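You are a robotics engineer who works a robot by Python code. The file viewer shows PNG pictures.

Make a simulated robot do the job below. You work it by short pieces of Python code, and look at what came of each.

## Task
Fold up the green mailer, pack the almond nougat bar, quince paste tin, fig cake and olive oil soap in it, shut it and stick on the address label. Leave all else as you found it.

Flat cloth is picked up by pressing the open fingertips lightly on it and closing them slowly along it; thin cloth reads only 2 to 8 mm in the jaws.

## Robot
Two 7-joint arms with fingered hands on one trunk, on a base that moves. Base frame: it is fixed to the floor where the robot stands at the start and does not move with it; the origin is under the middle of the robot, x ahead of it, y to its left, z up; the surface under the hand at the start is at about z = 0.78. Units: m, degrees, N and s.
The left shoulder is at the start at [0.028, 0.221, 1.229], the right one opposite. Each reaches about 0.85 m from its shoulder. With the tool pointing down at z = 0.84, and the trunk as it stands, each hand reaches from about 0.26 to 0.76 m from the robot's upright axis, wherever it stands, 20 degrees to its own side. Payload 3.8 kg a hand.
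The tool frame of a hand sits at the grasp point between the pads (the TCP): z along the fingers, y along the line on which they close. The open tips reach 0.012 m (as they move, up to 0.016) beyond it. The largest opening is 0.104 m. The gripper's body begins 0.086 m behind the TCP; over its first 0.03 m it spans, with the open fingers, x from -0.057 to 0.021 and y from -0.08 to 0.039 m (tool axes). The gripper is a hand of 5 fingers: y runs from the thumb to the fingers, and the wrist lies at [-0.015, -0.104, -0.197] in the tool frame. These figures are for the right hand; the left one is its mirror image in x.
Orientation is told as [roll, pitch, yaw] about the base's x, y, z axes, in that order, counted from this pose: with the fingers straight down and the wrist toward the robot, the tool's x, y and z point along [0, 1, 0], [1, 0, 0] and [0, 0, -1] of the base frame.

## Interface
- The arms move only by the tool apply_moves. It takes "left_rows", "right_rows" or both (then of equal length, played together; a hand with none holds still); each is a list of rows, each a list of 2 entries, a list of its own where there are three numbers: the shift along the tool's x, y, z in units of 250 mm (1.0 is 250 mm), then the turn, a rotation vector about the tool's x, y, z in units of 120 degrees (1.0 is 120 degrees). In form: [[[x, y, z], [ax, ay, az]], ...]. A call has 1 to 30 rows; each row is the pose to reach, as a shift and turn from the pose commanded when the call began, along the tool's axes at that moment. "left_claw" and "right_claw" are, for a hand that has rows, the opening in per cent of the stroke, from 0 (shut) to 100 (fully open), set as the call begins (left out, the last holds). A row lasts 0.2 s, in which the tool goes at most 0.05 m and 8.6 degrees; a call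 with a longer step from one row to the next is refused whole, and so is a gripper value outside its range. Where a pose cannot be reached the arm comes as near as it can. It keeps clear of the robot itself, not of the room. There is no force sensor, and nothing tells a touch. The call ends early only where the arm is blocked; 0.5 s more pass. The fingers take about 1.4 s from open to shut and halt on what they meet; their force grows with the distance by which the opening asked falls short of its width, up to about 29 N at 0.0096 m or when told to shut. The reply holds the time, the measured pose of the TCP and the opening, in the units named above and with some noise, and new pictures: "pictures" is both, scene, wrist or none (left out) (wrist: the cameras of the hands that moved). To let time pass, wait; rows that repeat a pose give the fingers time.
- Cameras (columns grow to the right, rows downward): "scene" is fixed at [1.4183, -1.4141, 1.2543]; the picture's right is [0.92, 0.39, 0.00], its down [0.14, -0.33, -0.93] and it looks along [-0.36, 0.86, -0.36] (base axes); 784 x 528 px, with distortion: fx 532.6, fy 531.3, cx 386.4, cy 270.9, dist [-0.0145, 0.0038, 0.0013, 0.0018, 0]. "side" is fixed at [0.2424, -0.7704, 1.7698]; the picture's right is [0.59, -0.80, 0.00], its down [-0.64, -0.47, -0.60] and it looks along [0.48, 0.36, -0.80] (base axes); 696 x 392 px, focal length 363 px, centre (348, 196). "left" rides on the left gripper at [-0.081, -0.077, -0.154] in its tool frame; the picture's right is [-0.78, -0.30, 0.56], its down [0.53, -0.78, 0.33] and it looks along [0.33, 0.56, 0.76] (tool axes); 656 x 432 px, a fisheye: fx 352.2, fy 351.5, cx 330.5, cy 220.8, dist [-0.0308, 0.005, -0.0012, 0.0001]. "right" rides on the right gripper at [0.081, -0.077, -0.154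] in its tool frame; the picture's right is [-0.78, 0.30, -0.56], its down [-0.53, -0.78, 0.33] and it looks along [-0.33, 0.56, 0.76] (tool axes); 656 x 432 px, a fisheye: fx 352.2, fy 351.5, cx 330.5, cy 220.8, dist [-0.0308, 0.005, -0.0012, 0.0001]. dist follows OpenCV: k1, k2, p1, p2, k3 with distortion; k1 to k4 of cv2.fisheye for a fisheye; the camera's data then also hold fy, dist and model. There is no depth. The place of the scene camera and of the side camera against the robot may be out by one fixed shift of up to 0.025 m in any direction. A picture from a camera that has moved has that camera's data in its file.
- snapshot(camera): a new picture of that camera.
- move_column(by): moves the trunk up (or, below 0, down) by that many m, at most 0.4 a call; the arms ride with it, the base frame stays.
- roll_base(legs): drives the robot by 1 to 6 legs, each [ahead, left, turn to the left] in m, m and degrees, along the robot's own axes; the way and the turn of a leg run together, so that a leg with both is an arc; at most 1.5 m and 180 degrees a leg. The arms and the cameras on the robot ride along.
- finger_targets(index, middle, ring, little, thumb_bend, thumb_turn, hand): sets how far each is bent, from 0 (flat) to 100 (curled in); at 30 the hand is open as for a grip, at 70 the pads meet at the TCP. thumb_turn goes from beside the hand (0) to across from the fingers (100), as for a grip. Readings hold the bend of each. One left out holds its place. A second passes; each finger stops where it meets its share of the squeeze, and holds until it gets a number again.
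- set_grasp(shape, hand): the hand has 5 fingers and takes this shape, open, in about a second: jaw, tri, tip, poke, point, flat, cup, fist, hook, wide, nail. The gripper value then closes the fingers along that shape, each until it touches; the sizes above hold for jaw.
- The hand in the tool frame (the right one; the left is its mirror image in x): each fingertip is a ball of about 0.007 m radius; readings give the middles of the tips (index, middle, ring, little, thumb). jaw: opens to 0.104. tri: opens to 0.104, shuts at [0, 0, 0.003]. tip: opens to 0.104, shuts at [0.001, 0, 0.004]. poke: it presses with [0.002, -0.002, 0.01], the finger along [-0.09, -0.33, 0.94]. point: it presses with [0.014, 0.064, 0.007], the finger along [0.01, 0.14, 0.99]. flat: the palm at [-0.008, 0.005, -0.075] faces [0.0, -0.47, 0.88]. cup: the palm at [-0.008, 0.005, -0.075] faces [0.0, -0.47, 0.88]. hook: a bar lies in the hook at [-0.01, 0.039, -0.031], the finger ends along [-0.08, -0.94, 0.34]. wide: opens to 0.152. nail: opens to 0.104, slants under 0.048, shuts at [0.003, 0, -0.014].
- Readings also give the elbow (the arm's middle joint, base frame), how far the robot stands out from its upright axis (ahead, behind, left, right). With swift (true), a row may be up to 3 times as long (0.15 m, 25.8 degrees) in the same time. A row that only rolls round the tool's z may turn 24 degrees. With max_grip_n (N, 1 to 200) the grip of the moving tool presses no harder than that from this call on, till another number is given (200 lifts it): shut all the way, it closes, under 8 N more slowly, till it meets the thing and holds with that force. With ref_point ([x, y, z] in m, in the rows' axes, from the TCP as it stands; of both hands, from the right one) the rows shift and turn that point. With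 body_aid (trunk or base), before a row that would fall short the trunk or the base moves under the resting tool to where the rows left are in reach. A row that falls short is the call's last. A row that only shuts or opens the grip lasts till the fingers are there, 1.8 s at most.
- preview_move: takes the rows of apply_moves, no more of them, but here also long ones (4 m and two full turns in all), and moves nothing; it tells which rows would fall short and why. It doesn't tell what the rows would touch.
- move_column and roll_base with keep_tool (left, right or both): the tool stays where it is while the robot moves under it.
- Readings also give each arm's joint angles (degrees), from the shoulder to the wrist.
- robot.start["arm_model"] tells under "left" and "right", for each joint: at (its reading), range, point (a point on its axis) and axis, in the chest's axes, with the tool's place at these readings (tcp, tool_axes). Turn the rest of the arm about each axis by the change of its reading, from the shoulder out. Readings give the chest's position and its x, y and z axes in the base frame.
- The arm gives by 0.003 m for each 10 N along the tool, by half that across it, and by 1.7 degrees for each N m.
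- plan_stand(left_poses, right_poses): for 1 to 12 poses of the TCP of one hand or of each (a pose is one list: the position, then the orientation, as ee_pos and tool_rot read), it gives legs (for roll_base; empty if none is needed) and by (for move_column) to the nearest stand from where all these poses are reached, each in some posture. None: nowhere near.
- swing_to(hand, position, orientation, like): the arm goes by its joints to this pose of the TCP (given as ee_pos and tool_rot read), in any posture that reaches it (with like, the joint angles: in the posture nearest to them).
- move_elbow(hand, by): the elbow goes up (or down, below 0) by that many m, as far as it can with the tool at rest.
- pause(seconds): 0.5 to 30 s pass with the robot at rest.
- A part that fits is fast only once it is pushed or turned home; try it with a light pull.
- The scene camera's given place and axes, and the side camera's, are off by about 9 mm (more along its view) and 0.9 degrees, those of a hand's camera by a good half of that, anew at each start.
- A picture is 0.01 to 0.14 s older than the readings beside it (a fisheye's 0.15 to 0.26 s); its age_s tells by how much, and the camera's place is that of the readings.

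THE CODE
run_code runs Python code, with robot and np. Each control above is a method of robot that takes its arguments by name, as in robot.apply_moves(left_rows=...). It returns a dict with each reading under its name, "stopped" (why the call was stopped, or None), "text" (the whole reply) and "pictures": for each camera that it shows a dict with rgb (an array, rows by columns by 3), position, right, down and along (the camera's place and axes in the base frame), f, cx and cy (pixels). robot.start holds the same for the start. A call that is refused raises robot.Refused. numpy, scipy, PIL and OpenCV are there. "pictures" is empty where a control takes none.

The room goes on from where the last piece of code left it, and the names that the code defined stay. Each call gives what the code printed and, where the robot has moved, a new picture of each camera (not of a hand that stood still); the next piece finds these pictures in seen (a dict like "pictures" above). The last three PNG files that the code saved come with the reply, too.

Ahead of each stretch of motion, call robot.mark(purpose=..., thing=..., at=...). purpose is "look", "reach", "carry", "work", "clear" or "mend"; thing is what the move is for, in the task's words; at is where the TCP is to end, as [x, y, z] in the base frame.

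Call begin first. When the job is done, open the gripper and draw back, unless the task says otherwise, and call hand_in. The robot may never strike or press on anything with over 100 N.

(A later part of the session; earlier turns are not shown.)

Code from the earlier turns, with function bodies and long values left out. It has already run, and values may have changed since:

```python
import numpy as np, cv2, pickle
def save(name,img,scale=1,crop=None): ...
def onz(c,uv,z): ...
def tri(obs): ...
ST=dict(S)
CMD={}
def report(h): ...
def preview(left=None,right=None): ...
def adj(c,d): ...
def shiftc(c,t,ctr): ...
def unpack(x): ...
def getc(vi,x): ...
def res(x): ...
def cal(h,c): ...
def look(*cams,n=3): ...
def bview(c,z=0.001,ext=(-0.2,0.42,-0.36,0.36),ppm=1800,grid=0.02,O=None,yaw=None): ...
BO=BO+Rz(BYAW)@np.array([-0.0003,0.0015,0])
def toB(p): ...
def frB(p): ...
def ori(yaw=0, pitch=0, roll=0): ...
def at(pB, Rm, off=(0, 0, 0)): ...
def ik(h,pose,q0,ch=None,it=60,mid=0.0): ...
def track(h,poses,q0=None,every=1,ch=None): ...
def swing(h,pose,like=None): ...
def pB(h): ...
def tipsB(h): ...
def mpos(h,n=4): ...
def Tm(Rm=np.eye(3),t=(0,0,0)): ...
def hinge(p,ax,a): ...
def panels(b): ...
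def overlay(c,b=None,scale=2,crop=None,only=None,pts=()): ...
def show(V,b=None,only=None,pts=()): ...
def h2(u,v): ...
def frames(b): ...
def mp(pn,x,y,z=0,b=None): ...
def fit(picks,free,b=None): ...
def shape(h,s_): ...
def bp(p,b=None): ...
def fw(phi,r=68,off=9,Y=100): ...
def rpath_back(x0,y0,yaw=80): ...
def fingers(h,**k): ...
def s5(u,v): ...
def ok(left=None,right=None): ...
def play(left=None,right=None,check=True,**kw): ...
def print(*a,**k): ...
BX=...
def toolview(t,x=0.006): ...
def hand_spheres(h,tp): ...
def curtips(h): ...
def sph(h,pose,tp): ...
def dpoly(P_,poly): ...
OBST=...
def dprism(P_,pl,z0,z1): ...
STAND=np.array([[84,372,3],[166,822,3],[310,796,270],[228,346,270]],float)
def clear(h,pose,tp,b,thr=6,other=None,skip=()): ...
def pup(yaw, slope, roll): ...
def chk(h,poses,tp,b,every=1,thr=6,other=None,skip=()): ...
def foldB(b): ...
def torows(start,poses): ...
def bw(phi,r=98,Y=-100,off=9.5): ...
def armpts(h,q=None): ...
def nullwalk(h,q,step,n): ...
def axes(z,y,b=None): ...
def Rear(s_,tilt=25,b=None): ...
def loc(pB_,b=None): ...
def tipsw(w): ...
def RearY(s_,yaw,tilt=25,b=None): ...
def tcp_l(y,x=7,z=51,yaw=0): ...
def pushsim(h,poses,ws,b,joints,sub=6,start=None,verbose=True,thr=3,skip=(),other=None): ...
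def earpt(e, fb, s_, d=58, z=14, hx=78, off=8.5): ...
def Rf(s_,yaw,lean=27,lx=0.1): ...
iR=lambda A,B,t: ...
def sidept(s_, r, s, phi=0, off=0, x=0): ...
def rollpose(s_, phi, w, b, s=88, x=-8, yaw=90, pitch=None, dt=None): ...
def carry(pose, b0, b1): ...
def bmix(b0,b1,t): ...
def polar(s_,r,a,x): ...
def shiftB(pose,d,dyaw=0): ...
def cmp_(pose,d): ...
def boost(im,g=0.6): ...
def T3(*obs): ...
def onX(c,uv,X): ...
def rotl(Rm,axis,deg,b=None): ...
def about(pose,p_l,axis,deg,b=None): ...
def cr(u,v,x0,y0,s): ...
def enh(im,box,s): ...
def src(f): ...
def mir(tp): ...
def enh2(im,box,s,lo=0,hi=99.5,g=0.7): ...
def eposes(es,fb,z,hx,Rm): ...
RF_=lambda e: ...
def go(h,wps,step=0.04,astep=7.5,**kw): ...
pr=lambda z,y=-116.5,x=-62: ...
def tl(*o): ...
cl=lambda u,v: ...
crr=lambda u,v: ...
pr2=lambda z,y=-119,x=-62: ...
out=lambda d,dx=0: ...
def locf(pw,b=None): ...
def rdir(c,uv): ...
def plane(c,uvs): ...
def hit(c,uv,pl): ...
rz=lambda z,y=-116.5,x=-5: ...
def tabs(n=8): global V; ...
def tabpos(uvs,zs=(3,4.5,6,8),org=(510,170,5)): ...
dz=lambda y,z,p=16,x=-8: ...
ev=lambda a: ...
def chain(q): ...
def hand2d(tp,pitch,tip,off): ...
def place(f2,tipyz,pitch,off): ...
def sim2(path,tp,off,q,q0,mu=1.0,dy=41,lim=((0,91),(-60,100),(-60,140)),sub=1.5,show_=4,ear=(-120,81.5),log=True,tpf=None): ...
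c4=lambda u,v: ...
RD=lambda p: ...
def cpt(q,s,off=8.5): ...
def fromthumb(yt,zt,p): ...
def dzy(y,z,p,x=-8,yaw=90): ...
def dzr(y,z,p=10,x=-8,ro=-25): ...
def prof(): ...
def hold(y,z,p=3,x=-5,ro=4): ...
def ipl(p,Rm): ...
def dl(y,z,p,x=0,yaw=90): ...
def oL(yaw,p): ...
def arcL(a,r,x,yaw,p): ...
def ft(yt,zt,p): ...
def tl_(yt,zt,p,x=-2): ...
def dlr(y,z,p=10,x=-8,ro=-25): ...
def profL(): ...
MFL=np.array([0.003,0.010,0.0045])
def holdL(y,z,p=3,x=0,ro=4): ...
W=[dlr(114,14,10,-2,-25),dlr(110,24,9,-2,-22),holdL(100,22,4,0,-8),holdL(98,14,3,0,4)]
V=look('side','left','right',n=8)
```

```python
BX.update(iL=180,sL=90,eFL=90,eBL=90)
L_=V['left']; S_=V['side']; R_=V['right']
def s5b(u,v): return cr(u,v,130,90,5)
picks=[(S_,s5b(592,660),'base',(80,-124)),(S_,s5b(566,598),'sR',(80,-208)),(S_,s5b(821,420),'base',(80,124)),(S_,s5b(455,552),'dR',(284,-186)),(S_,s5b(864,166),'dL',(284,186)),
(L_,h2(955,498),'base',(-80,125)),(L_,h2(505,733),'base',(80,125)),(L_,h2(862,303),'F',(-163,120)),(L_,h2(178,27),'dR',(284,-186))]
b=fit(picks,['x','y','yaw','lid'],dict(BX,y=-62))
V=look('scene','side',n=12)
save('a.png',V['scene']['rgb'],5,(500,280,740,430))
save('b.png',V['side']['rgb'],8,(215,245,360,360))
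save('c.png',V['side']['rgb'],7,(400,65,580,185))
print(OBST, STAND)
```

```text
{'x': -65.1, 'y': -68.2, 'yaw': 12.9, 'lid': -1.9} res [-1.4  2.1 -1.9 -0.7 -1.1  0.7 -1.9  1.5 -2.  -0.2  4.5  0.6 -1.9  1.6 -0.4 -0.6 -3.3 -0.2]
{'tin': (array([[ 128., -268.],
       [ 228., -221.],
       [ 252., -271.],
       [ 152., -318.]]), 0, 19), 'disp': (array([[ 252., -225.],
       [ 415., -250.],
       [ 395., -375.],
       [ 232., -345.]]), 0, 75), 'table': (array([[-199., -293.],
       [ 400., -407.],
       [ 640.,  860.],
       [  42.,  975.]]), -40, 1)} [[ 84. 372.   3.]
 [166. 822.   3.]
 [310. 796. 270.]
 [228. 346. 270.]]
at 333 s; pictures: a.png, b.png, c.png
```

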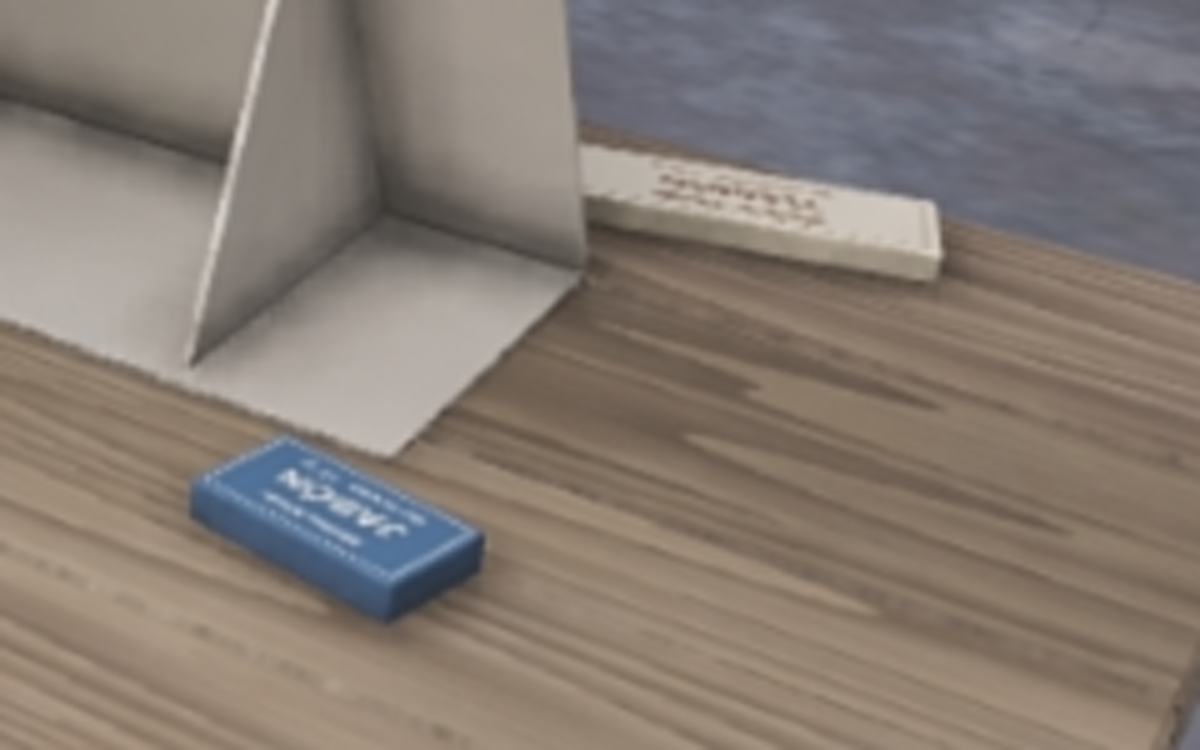

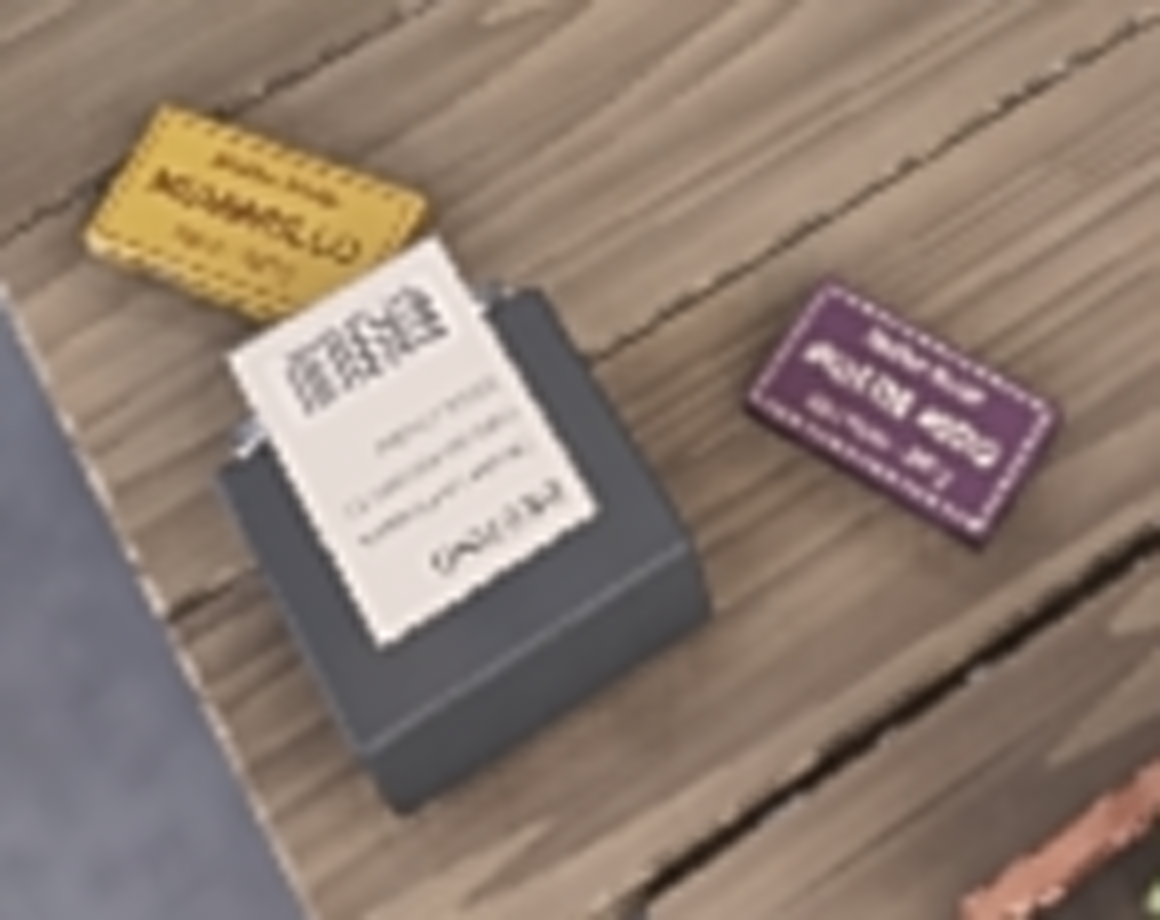

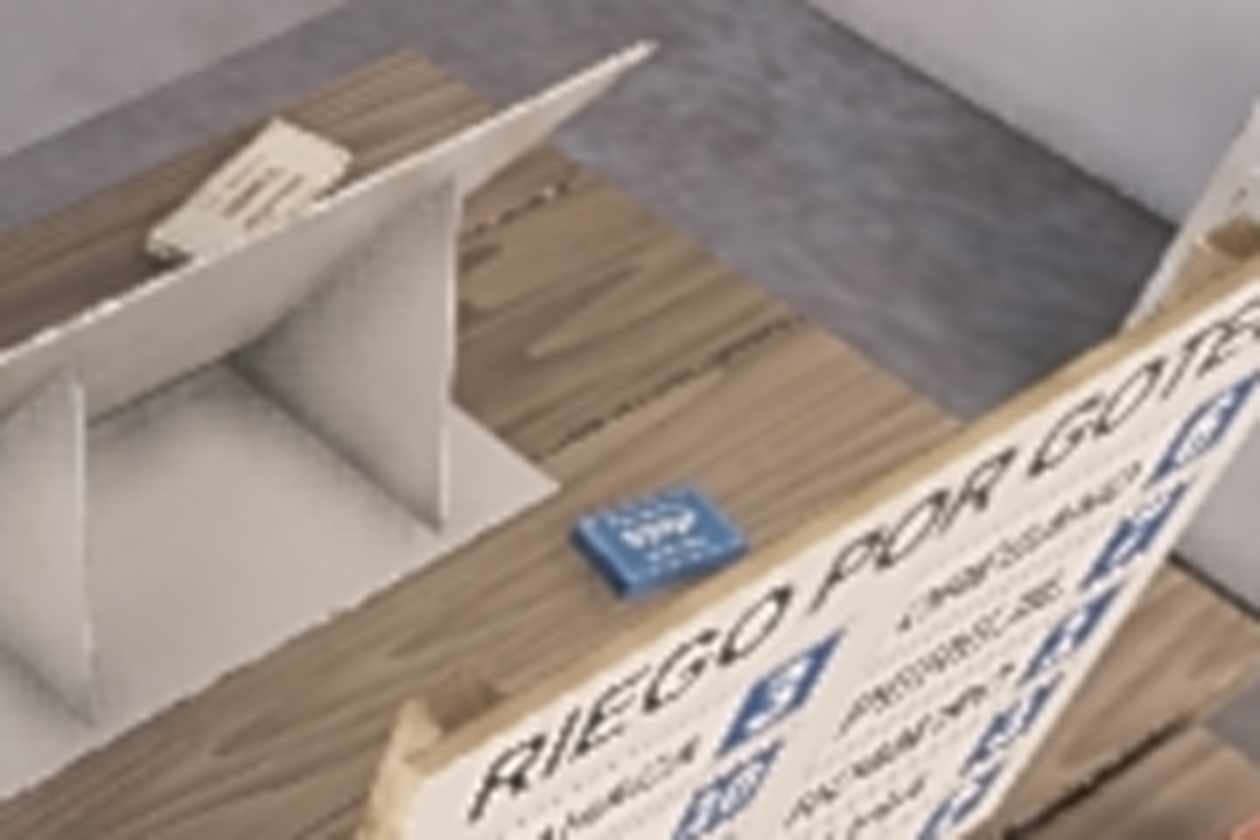

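```python
BX.update(x=-65,y=-65.5,yaw=12.9,lid=-1.9)
Sc=V['scene']; S_=V['side']
def oz(c,uv,z): return np.round(toB(onz(c,uv,BO[2]+z/1000))*1000,1)
def t3(*o):
    r=tri(list(o)); p=r[0] if isinstance(r,tuple) else r
    return np.round(toB(p)*1000,1)
a5=lambda u,v: cr(u,v,500,280,5); c7=lambda u,v: cr(u,v,400,65,7); b8=lambda u,v: cr(u,v,215,245,8)
print('soap tri',[t3((Sc,a5(*p)),(S_,c7(*q))) for p,q in [((288,437),(572,522)),((485,532),(697,483)),((390,580),(748,537)),((192,480),(626,582))]])
print('soap bottom scene',[oz(Sc,a5(*p),0) for p in [(192,520),(388,622),(483,572)]])
for z in (20,24): print('soap top',z,[oz(Sc,a5(*p),z) for p in [(192,480),(390,580),(485,532),(288,437)]])
print('nougat tri',[t3((Sc,a5(*p)),(S_,c7(*q))) for p,q in [((935,200),(277,119)),((937,255),(352,153))]])
print('nougat bottom',oz(Sc,a5(937,280),0),oz(Sc,a5(587,222),0),'top',[oz(Sc,a5(*p),17) for p in [(935,200),(937,255),(585,196),(582,146)]],[oz(S_,c7(*p),17) for p in [(277,119),(352,153),(145,238)]])
print('tin',[oz(S_,b8(*p),19) for p in [(163,100),(428,203),(84,237)]])
print('fig',[oz(S_,b8(*p),18) for p in [(830,280),(1058,410),(978,537),(745,398)]])
print('disp bottom',[oz(S_,b8(*p),0) for p in [(403,812),(712,605)]])
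for z in (60,70): print('disp top',z,[oz(S_,b8(*p),z) for p in [(222,468),(540,290),(688,540),(366,755)]],'label',[oz(S_,b8(*p),z) for p in [(227,355),(436,238),(598,512),(383,648)]])
print('table',oz(S_,c7(412,50),0),oz(S_,c7(960,415),0),oz(Sc,a5(1200,640),0),oz(Sc,a5(1200,280),0),oz(Sc,(768,353),0))
print('stand',[oz(Sc,a5(*p),2) for p in [(583,272),(392,460)]],[oz(S_,c7(*p),2) for p in [(560,485),(452,400)]], t3((Sc,(609,223)),(S_,c7(655,42))))
print('sign legs',oz(S_,(423,281),0),oz(S_,(501,228),0))
print('robot',ST['robot x, y, heading'],toB(np.array([*ST['robot x, y, heading'][:2],BO[2]]))*1000,ST['stands out'],ST['trunk travel left (down, up)'])
```

```text
soap tri [array([373.3, 692.8,  21.3]), array([407.7, 763.3,  26.1]), array([450.3, 743.9,  26.4]), array([419.2, 673. ,  22. ])]
soap bottom scene [array([403.5, 672.5,   0. ]), array([430.1, 743. ,  -0. ]), array([384.6, 763.2,   0. ])]
soap top 20 [array([411.6, 672.7,  20. ]), array([437.9, 742.8,  20. ]), array([393.5, 762.8,  20. ]), array([366.6, 692.9,  20. ])]
soap top 24 [array([418.4, 674.3,  24. ]), array([444.4, 743.8,  24. ]), array([400.4, 763.6,  24. ]), array([373.7, 694.3,  24. ])]
nougat tri [array([ 43.9, 871.3,  22.5]), array([ 98.4, 875.4,  22.4])]
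nougat bottom [ 69.2 878.3   0. ] [ 87.1 748.3   0. ] top [array([ 27. , 872.2,  17. ]), array([ 83.9, 876.1,  17. ]), array([ 99.9, 747.1,  17. ]), array([ 46.8, 737.4,  17. ])] [array([ 41.4, 876.2,  17. ]), array([ 95.6, 881.3,  17. ]), array([ 55.4, 721.6,  17. ])]
tin [array([ 124.4, -270.1,   19. ]), array([ 228., -226.,   19.]), array([ 150.2, -322.4,   19. ])]
fig [array([ 354.3, -142.1,   18. ]), array([ 447. , -118.5,   18. ]), array([ 459.3, -169.8,   18. ]), array([ 365.7, -193.2,   18. ])]
disp bottom [array([ 385.7, -362.9,   -0. ]), array([ 406.7, -246.5,   -0. ])]
disp top 60 [array([ 275.8, -340.2,   60. ]), array([ 301.5, -226.1,   60. ]), array([ 403.5, -247.2,   60. ]), array([ 383.6, -362.6,   60. ])] label [array([ 244.5, -315.9,   60. ]), array([ 260.7, -239.4,   60. ]), array([ 375.5, -261.9,   60. ]), array([ 360.8, -338.7,   60. ])]
disp top 70 [array([ 280.4, -340.8,   70. ]), array([ 305.8, -227.9,   70. ]), array([ 406.8, -248.8,   70. ]), array([ 387.1, -363. ,   70. ])] label [array([ 249.5, -316.8,   70. ]), array([ 265.6, -241. ,   70. ]), array([ 379.1, -263.4,   70. ]), array([ 364.6, -339.3,   70. ])]
table [  48.5 1024.2   -0. ] [479.9 951.8  -0. ] [305.8 965.4   0. ] [ 12.8 969.7   0. ] [  69.  1014.8    0. ]
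stand [array([141.4, 755.1,   2. ]), array([331.3, 722.2,   2. ])] [array([347.3, 732. ,   2. ]), array([263.5, 748.7,   2. ])] [307.9 732.5 269.1]
sign legs [569.4  77.   -0. ] [637.1 403.3  -0. ]
robot [0.8208, 0.408, -97.8] [-529.9917    1.406     0.    ] [0.584, 0.359, 0.466, 0.494] [-0.184, 0.272]
at 333 s; pictures: none, as the robot has not moved
```

```python
names=[k for k,v in globals().items() if callable(v) and getattr(v,'__module__',None) in ('__main__',None,'builtins') and hasattr(v,'__code__')]
print(BX)
V=look('scene','side','left','right')
show(V,BX)
report('left');report('right')
```

```text
save (name, img, scale=1, crop=None)
cam_R (c)
project (c, P)
ray (c, uv)
onz (c, uv, z)
tri (obs)
ortho (c, x0, x1, y0, y1, z, ppm=1500, grid=0.05)
l (u, v)
s (u, v)
Rz (a)
upd (r, show=True)
snap (*cams)
leg (frm, to)
rpy2R (rpy)
R2rpy (Rm)
Rx (a)
Ry (a)
meas (h, st=None)
sync (*hs)
ang (Ra, Rb)
interp (a, b, t)
dens (start, wps, step=0.04, astep=7.5)
torows (start, poses)
stretch (start, poses, n)
play (left=None, right=None, check=True, **kw)
report (h)
preview (left=None, right=None)
fk_chest (h, q)
chest (st=None)
fk (h, q, ch=None)
vcam (h, pose)
rob (a, l_, z)
avg (cam, n=6)
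plane_view (c, o, ex, ey, w, h, ppm)
f (V, b=None, only=None, pts=())
tile (ims, nc)
feat (im)
tips (h, st=None)
draw (c, pts, scale, crop, rad=None, lines=None, col=(255, 0, 0))
zp (u, v, x0, y0, sc=7)
tl (*o)
adj (c, d)
shiftc (c, t, ctr)
unpack (x)
getc (vi, x)
res (x)
cal (h, c)
look (*cams, n=3)
c4 (u, v)
bview (c, z=0.001, ext=(-0.2, 0.42, -0.36, 0.36), ppm=1800, grid=0.02, O=None, yaw=None)
toB (p)
frB (p)
ori (yaw=0, pitch=0, roll=0)
at (pB, Rm, off=(0, 0, 0))
ik (h, pose, q0, ch=None, it=60, mid=0.0)
track (h, poses, q0=None, every=1, ch=None)
swing (h, pose, like=None)
pr (z, y=-116.5, x=-62)
pB (h)
tipsB (h)
mpos (h, n=4)
fw (phi, r=68, off=9, Y=100)
Tm (Rm=array([[1., 0., 0.],
       [0., 1., 0.],
       [0., 0., 1.]]), t=(0, 0, 0))
hinge (p, ax, a)
panels (b)
overlay (c, b=None, scale=2, crop=None, only=None, pts=())
show (V, b=None, only=None, pts=())
h2 (u, v)
frames (b)
mp (pn, x, y, z=0, b=None)
fit (picks, free, b=None)
shape (h, s_)
bp (p, b=None)
rpath_back (x0, y0, yaw=80)
dz (y, z, p=16, x=-8)
fingers (h, **k)
s5 (u, v)
ok (left=None, right=None)
_play (left=None, right=None, lc=None, rc=None, pad=False, verbose=True, **kw)
toolview (t, x=0.006)
hand_spheres (h, tp)
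curtips (h)
sph (h, pose, tp)
dpoly (P_, poly)
dprism (P_, pl, z0, z1)
clear (h, pose, tp, b, thr=6, other=None, skip=())
pup (yaw, slope, roll)
chk (h, poses, tp, b, every=1, thr=6, other=None, skip=())
bw (phi, r=98, Y=-100, off=9.5)
foldB (b)
hold (y, z, p=3, x=-5, ro=4)
armpts (h, q=None)
nullwalk (h, q, step, n)
axes (z, y, b=None)
Rear (s_, tilt=25, b=None)
loc (pB_, b=None)
tipsw (w)
pushsim (h, poses, ws, b, joints, sub=6, start=None, verbose=True, thr=3, skip=(), other=None)
RearY (s_, yaw, tilt=25, b=None)
tcp_l (y, x=7, z=51, yaw=0)
src (f)
earpt (e, fb, s_, d=58, z=14, hx=78, off=8.5)
Rf (s_, yaw, lean=27, lx=0.1)
iR (A, B, t)
sidept (s_, r, s, phi=0, off=0, x=0)
rollpose (s_, phi, w, b, s=88, x=-8, yaw=90, pitch=None, dt=None)
carry (pose, b0, b1)
bmix (b0, b1, t)
polar (s_, r, a, x)
shiftB (pose, d, dyaw=0)
cmp_ (pose, d)
boost (im, g=0.6)
T3 (*obs)
onX (c, uv, X)
rotl (Rm, axis, deg, b=None)
about (pose, p_l, axis, deg, b=None)
cl (u, v)
cr (u, v, x0, y0, s)
enh (im, box, s)
hs (h, tp)
mir (tp)
enh2 (im, box, s, lo=0, hi=99.5, g=0.7)
eposes (es, fb, z, hx, Rm)
RF_ (e)
go (h, wps, step=0.04, astep=7.5, **kw)
crr (u, v)
pr2 (z, y=-119, x=-62)
out (d, dx=0)
locf (pw, b=None)
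rdir (c, uv)
plane (c, uvs)
hit (c, uv, pl)
rz (z, y=-116.5, x=-5)
tabs (n=8)
tabpos (uvs, zs=(3, 4.5, 6, 8), org=(510, 170, 5))
RD (p)
ev (a)
chain (q)
hand2d (tp, pitch, tip, off)
fing2d (tp, names=('middle', 'thumb'))
place (f2, tipyz, pitch, off)
sim2 (path, tp, off, q, q0, mu=1.0, dy=41, lim=((0, 91), (-60, 100), (-60, 140)), sub=1.5, show_=4, ear=(-120, 81.5), log=True, tpf=None)
_f2 (tp, names=('middle', 'thumb'))
cpt (q, s, off=8.5)
_f1 (tp, names=('middle',))
fromthumb (yt, zt, p)
dzy (y, z, p, x=-8, yaw=90)
dzr (y, z, p=10, x=-8, ro=-25)
prof ()
ipl (p, Rm)
dl (y, z, p, x=0, yaw=90)
oL (yaw, p)
arcL (a, r, x, yaw, p)
ft (yt, zt, p)
dlr (y, z, p=10, x=-8, ro=-25)
tl_ (yt, zt, p, x=-2)
profL ()
holdL (y, z, p=3, x=0, ro=4)
s5b (u, v)
oz (c, uv, z)
t3 (*o)
a5 (u, v)
c7 (u, v)
b8 (u, v)
{'x': -65, 'y': -65.5, 'yaw': 12.9, 'z': 2, 'pitch': 0, 'roll': 0, 'F': 90.5, 'Bk': 87.3, 'lid': -1.9, 'tuck': 0, 'eFL': 90, 'eFR': 90, 'eBL': 90, 'eBR': 90, 'sL': 90, 'sR': 90, 'iL': 180, 'iR': 180, 'dL': 0, 'dR': 0}
left t=333.3 pos [ 0.7888 -0.0351  0.7947] err mm [-0.4  0.7 -2.5] ang 0.3 w 0.0752 q [48.7, 38.9, -48.2, 110.1, 74.7, -69.2, -25.8]
right t=333.3 pos [ 0.58   -0.0412  0.7931] err mm [ 3.2 -0.6  6.9] ang 0.6 w 0.0843 q [53.7, 45.6, -43.0, 89.3, 98.2, -88.3, -71.0]
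at 333 s; pictures: b.png, c.png, d.png
```

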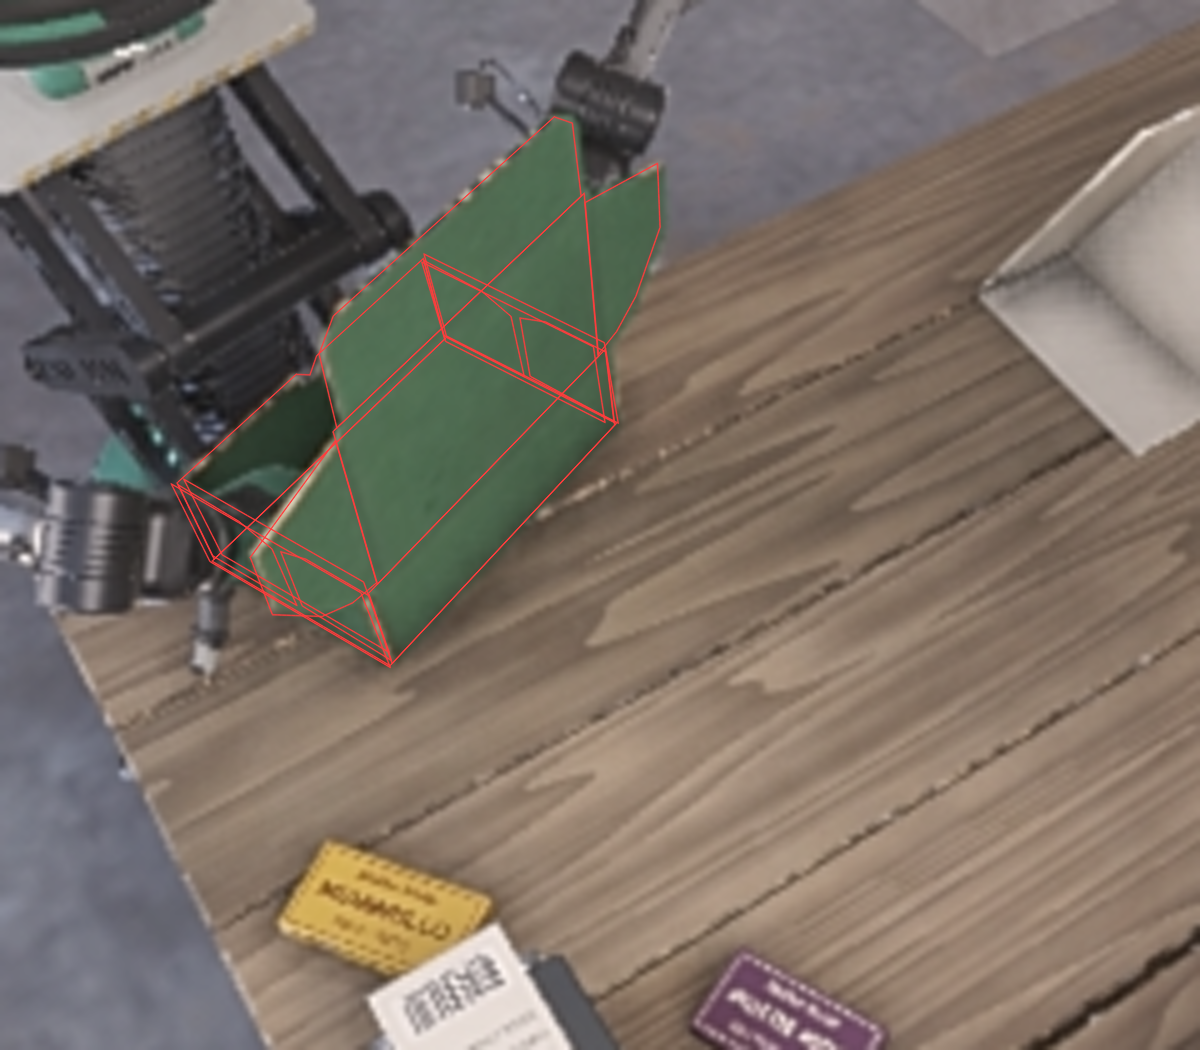

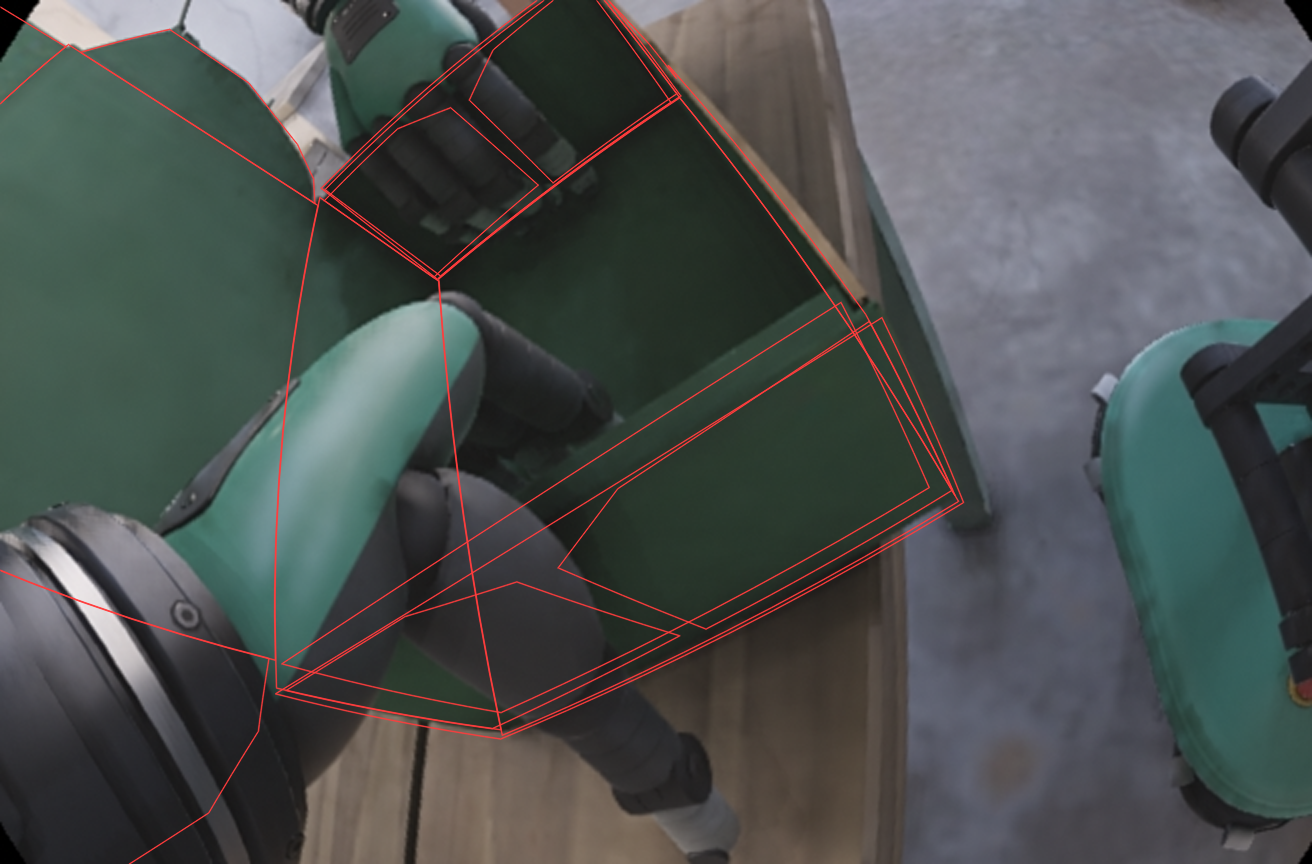

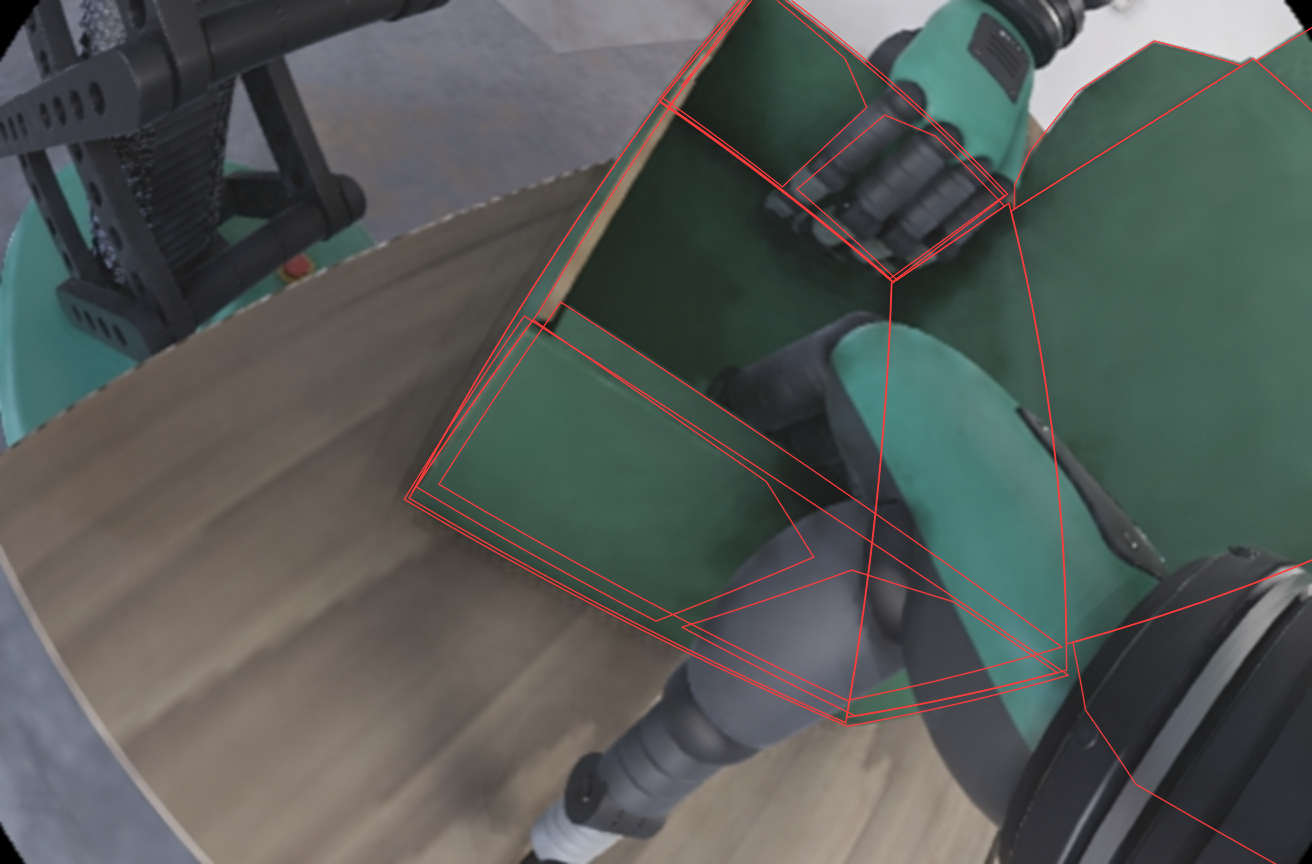

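```python
for h in ('left','right'):
    print(h,'CMD',np.round(toB(CMD[h][0])*1000,1))
    t=tipsB(h)
    print(t)
print(ST.keys())
print({k:v for k,v in ST.items() if k not in('pictures','text')})
save('a.png',V['scene']['rgb'],2)
save('b.png',V['side']['rgb'],2)
```

```text
left CMD [-86.1  31.6  18.2]
[[-89.7  19.   12.7]
 [-73.8  21.5  11. ]
 [-56.8  26.7  14.5]
 [-39.5  21.5  25.5]
 [-93.6 109.4  19.5]]
right CMD [ -52.  -178.1    7.2]
[[ -63.1 -156.9   13.5]
 [ -42.  -158.5   12.3]
 [ -29.5 -148.8   14.6]
 [ -14.3 -140.9   25.2]
 [ -37.2 -252.9   16.8]]
dict_keys(['stopped', 'text', 'time_s', 'left_ee_pos', 'left_tool_rot', 'left_grip_width', 'left_shape', 'left_bend', 'left_fingertips', 'left_joint angles', 'left_elbow', 'right_ee_pos', 'right_tool_rot', 'right_grip_width', 'right_shape', 'right_bend', 'right_fingertips', 'right_joint angles', 'right_elbow', 'trunk travel left (down, up)', 'robot x, y, heading', 'stands out', 'chest position', 'chest axes', 'pictures', 'arm_model', 'taken', 'cut short', "left joints allow a turn about the tool's z of", "right joints allow a turn about the tool's z of", 'right hand out of reach, approached as far as the arm can', 'stopped in row 5 (right hand)'])
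{'stopped': None, 'time_s': 333.3, 'left_ee_pos': [0.7888, -0.0351, 0.7947], 'left_tool_rot': [-3.8, -3.2, -175.3], 'left_grip_width': 0.0752, 'left_shape': 'fingers', 'left_bend': [67.0, 68.0, 68.0, 62.0, 2.0, 100.0], 'left_fingertips': [[-0.0053, 0.0109, 0.004], [0.0108, 0.0119, 0.0047], [0.0283, 0.0107, -0.0001], [0.0433, 0.0202, -0.0116], [0.0099, -0.0776, -0.0088]], 'left_joint angles': [48.7, 38.9, -48.2, 110.1, 74.7, -69.2, -25.8], 'left_elbow': [1.1703, 0.1299, 0.9232], 'right_ee_pos': [0.58, -0.0412, 0.7931], 'right_tool_rot': [3.6, -3.4, 4.4], 'right_grip_width': 0.0843, 'right_shape': 'fingers', 'right_bend': [61.0, 67.0, 60.0, 57.0, 0.0, 95.0], 'right_fingertips': [[0.0071, 0.0199, 0.0022], [-0.0132, 0.0138, 0.0018], [-0.0273, 0.0207, -0.001], [-0.0432, 0.0258, -0.0123], [0.0029, -0.079, -0.0072]], 'right_joint angles': [53.7, 45.6, -43.0, 89.3, 98.2, -88.3, -71.0], 'right_elbow': [0.375, 0.238, 0.9563], 'trunk travel left (down, up)': [-0.184, 0.272], 'robot x, y, heading': [0.8208, 0.408, -97.8], 'stands out': [0.584, 0.359, 0.466, 0.494], 'chest position': [0.8155, 0.382, 1.1094], 'chest axes': [[-0.1356, -0.9719, -0.1926], [0.9904, -0.138, -0.0009], [-0.0257, -0.1909, 0.9813]], 'arm_model': {'left': {'at': [67.84, 9.92, -74.03, 94.86, 28.82, -93.03, 73.66], 'range': [[-66.0, 170.0], [-23.0, 147.0], [-147.0, 147.0], [2.0, 144.0], [-164.0, 164.0], [-115.0, 115.0], [-172.0, 172.0]], 'point': [[0.0398, 0.1522, 0.0002], [0.0398, 0.2212, 0.0002], [0.1197, 0.2363, -0.0323], [0.3138, 0.2435, -0.1025], [0.3601, 0.1456, -0.0896], [0.4, -0.0681, -0.0398], [0.4358, -0.0681, -0.0815]], 'axis': [[0.0, -1.0, 0.0001], [0.377, 0.0001, 0.9262], [-0.9124, -0.1722, 0.3714], [-0.3186, -0.2711, -0.9083], [-0.1788, 0.9582, -0.2233], [-0.7278, -0.2815, -0.6253], [-0.6516, -0.0001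, 0.7585]], 'slides': [False, False, False, False, False, False, False], 'tcp': [0.5168, -0.0831, -0.2299], 'tool_axes': [[-0.0003, 1.0, -0.0001], [0.998, 0.0003, 0.0639], [0.0639, -0.0001, -0.998]]}, 'right': {'at': [12.17, 146.1, -54.67, 134.32, 64.7, 6.71, 54.32], 'range': [[-66.0, 170.0], [-23.0, 147.0], [-147.0, 147.0], [2.0, 144.0], [-164.0, 164.0], [-115.0, 115.0], [-172.0, 172.0]], 'point': [[0.0398, -0.1519, 0.0003], [0.0398, -0.221, 0.0003], [0.0244, -0.2698, 0.0714], [0.0082, -0.4038, 0.2277], [0.0807, -0.4396, 0.1544], [0.2135, -0.4608, -0.0235], [0.2493, -0.4608, -0.0652]], 'axis': [[0.0, -1.0, 0.0001], [-0.9775, 0.0, -0.211], [-0.1751, -0.5577, 0.8114], [0.7294, 0.4801, 0.4873], [0.5955, -0.0949, -0.7977], [0.6161, -0.5833, 0.5293], [0.6516, 0.0, -0.7585]], 'slides': [False, False, False, False, False, False, False], 'tcp': [0.3303, -0.4458, -0.2136], 'tool_axes': [[0.0, 1.0, 0.0], [0.998, 0.0, 0.0639], [0.0639, 0.0, -0.998]]}}, 'taken': '', 'cut short': 'leg 1', "left joints allow a turn about the tool's z of": [160.0, -100.0], "right joints allow a turn about the tool's z of": [150.0, -120.0], 'right hand out of reach, approached as far as the arm can': 'row 3 (row 3: the arm is stretched; short by 0.007 m and 0.0 degrees)', 'stopped in row 5 (right hand)': 'the arm was blocked; the commanded pose is now the measured one'}
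at 333 s; pictures: a.png, b.png
```

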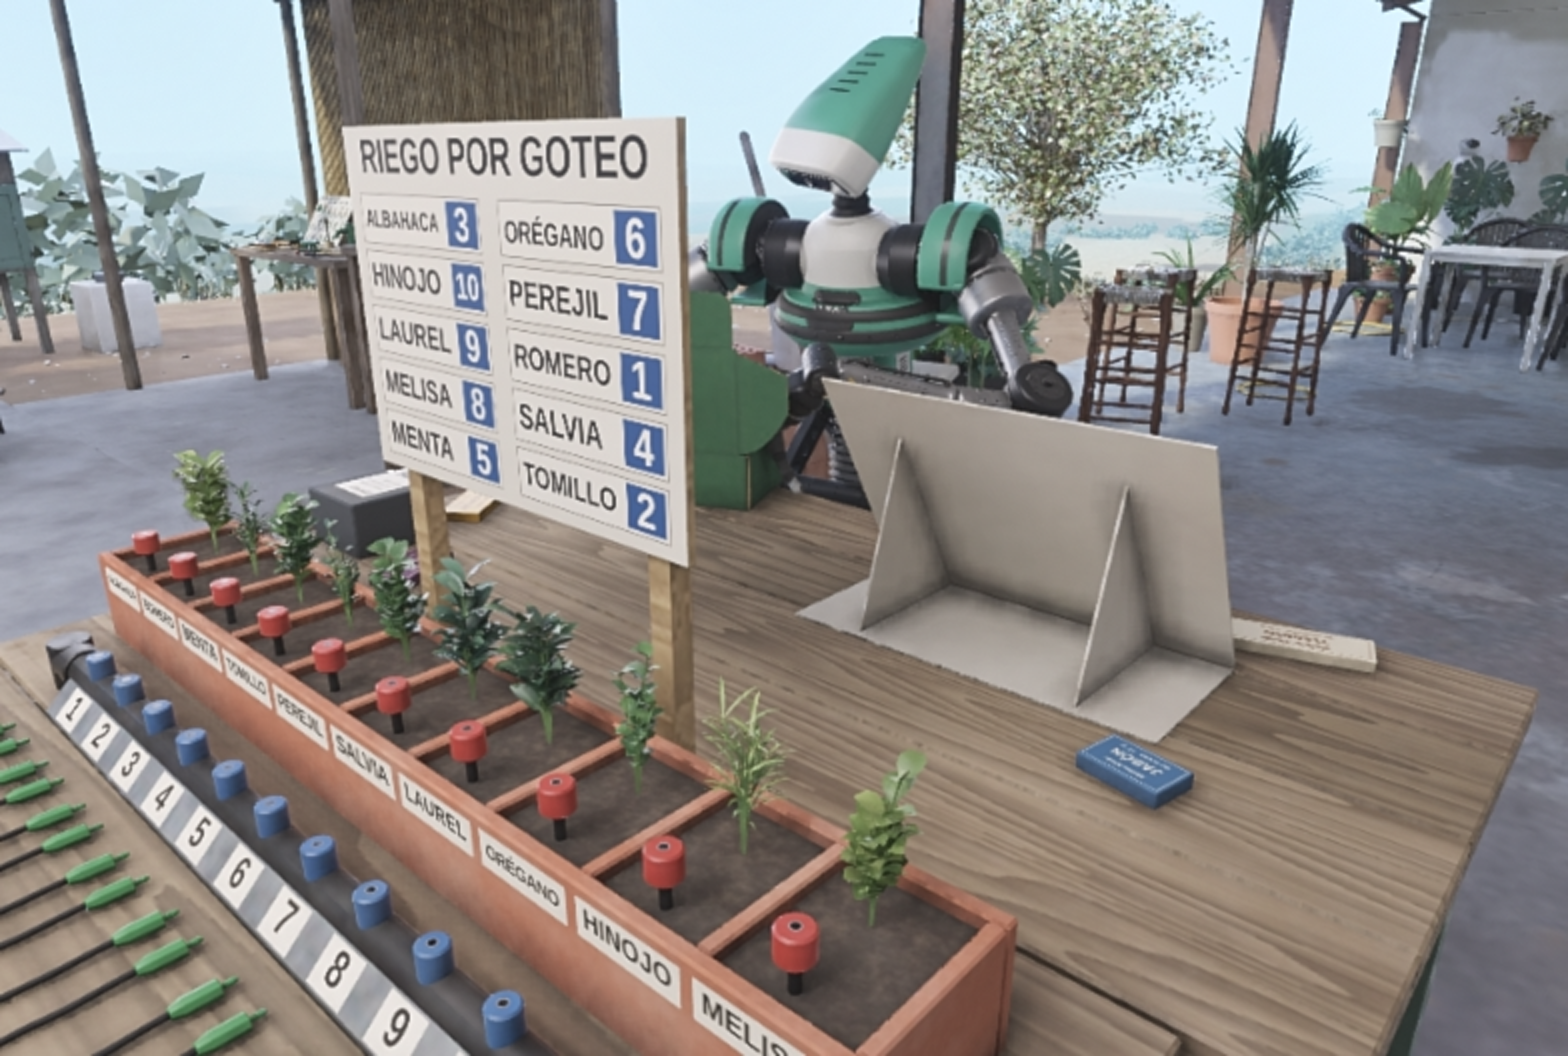

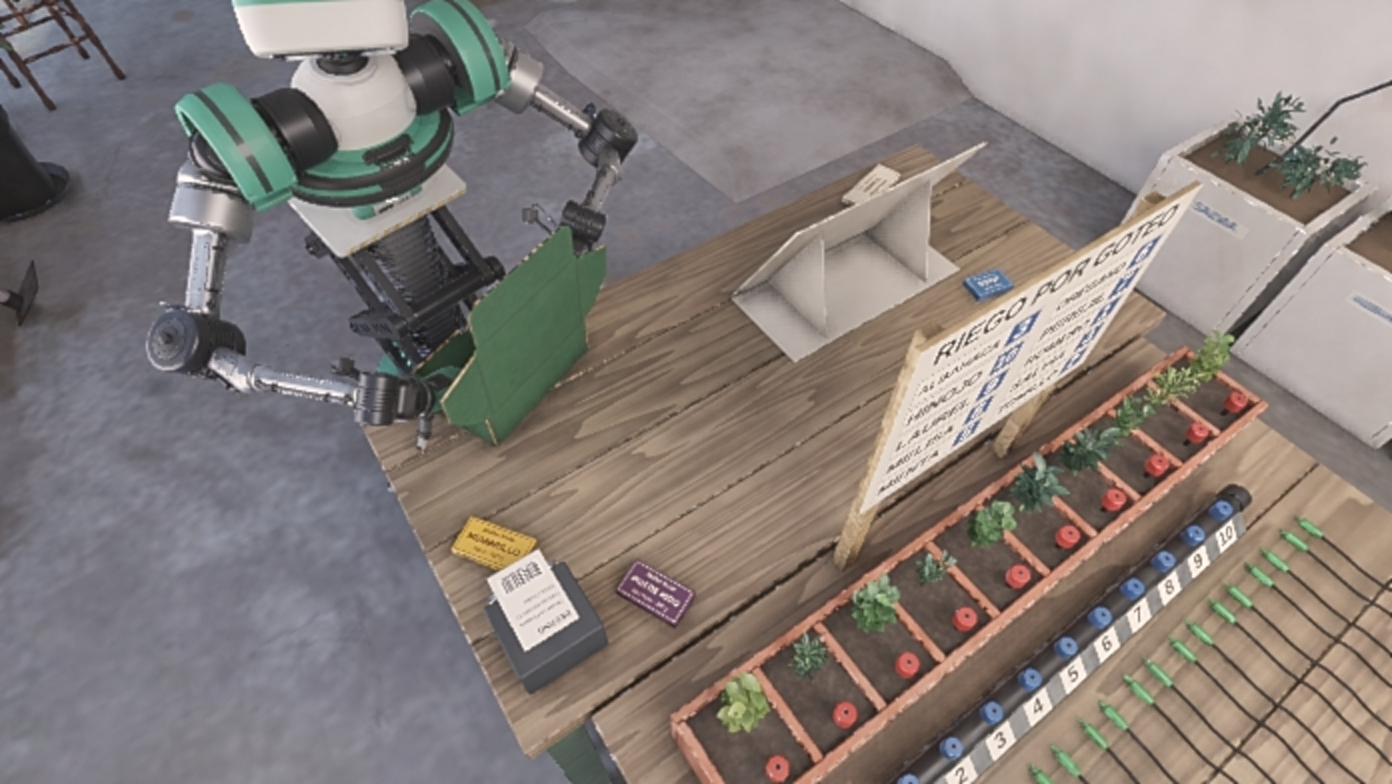

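```python
b0=dict(BX); b1=dict(BX); b1.update(x=-20,y=-60,yaw=0)
Lp=(CMD['left'][0]+np.array([0,0,-0.0035]),CMD['left'][1])
Rp=(CMD['right'][0]+np.array([0,0,0.0045]),CMD['right'][1])
Ls=[Lp]+[carry(Lp,b0,bmix(b0,b1,t)) for t in (0.08,0.25,0.45,0.65,0.85,1)]
Rs=[Rp]+[carry(Rp,b0,bmix(b0,b1,t)) for t in (0.08,0.25,0.45,0.65,0.85,1)]
print(np.round(toB(Ls[-1][0])*1000),np.round(toB(Rs[-1][0])*1000))
print(preview(left=Ls,right=Rs))
robot.mark(purpose='carry',thing='green mailer',at=[float(v) for v in Rs[-1][0]])
play(left=Ls,right=Rs)
V=look('scene','side','left','right')
show(V,b1)
```

```text
[-19.  39.  15.] [ -32. -173.   12.]
every row is in reach
left fingertips at the last pose, as now bent (base frame): [[0.777, -0.096, 0.789], [0.775, -0.113, 0.788], [0.772, -0.13, 0.791], [0.762, -0.144, 0.802], [0.862, -0.125, 0.797]]
right fingertips at the last pose, as now bent (base frame): [[0.6, -0.056, 0.788], [0.59, -0.075, 0.788], [0.595, -0.09, 0.789], [0.597, -0.107, 0.8], [0.501, -0.046, 0.793]]
left t=335.2 pos [ 0.7861 -0.1028  0.7943] err mm [-1.5  0.6  0.6] ang 0.2 w 0.0722 q [58.7, 28.8, -48.7, 86.2, 84.6, -78.1, -49.4]
right t=335.2 pos [ 0.5803 -0.0602  0.7948] err mm [0.8 0.5 4.1] ang 0.2 w 0.0837 q [52.2, 46.5, -41.4, 90.8, 95.1, -81.2, -60.3]
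at 335 s; pictures: scene, right, left, side, b.png, c.png, d.png
```

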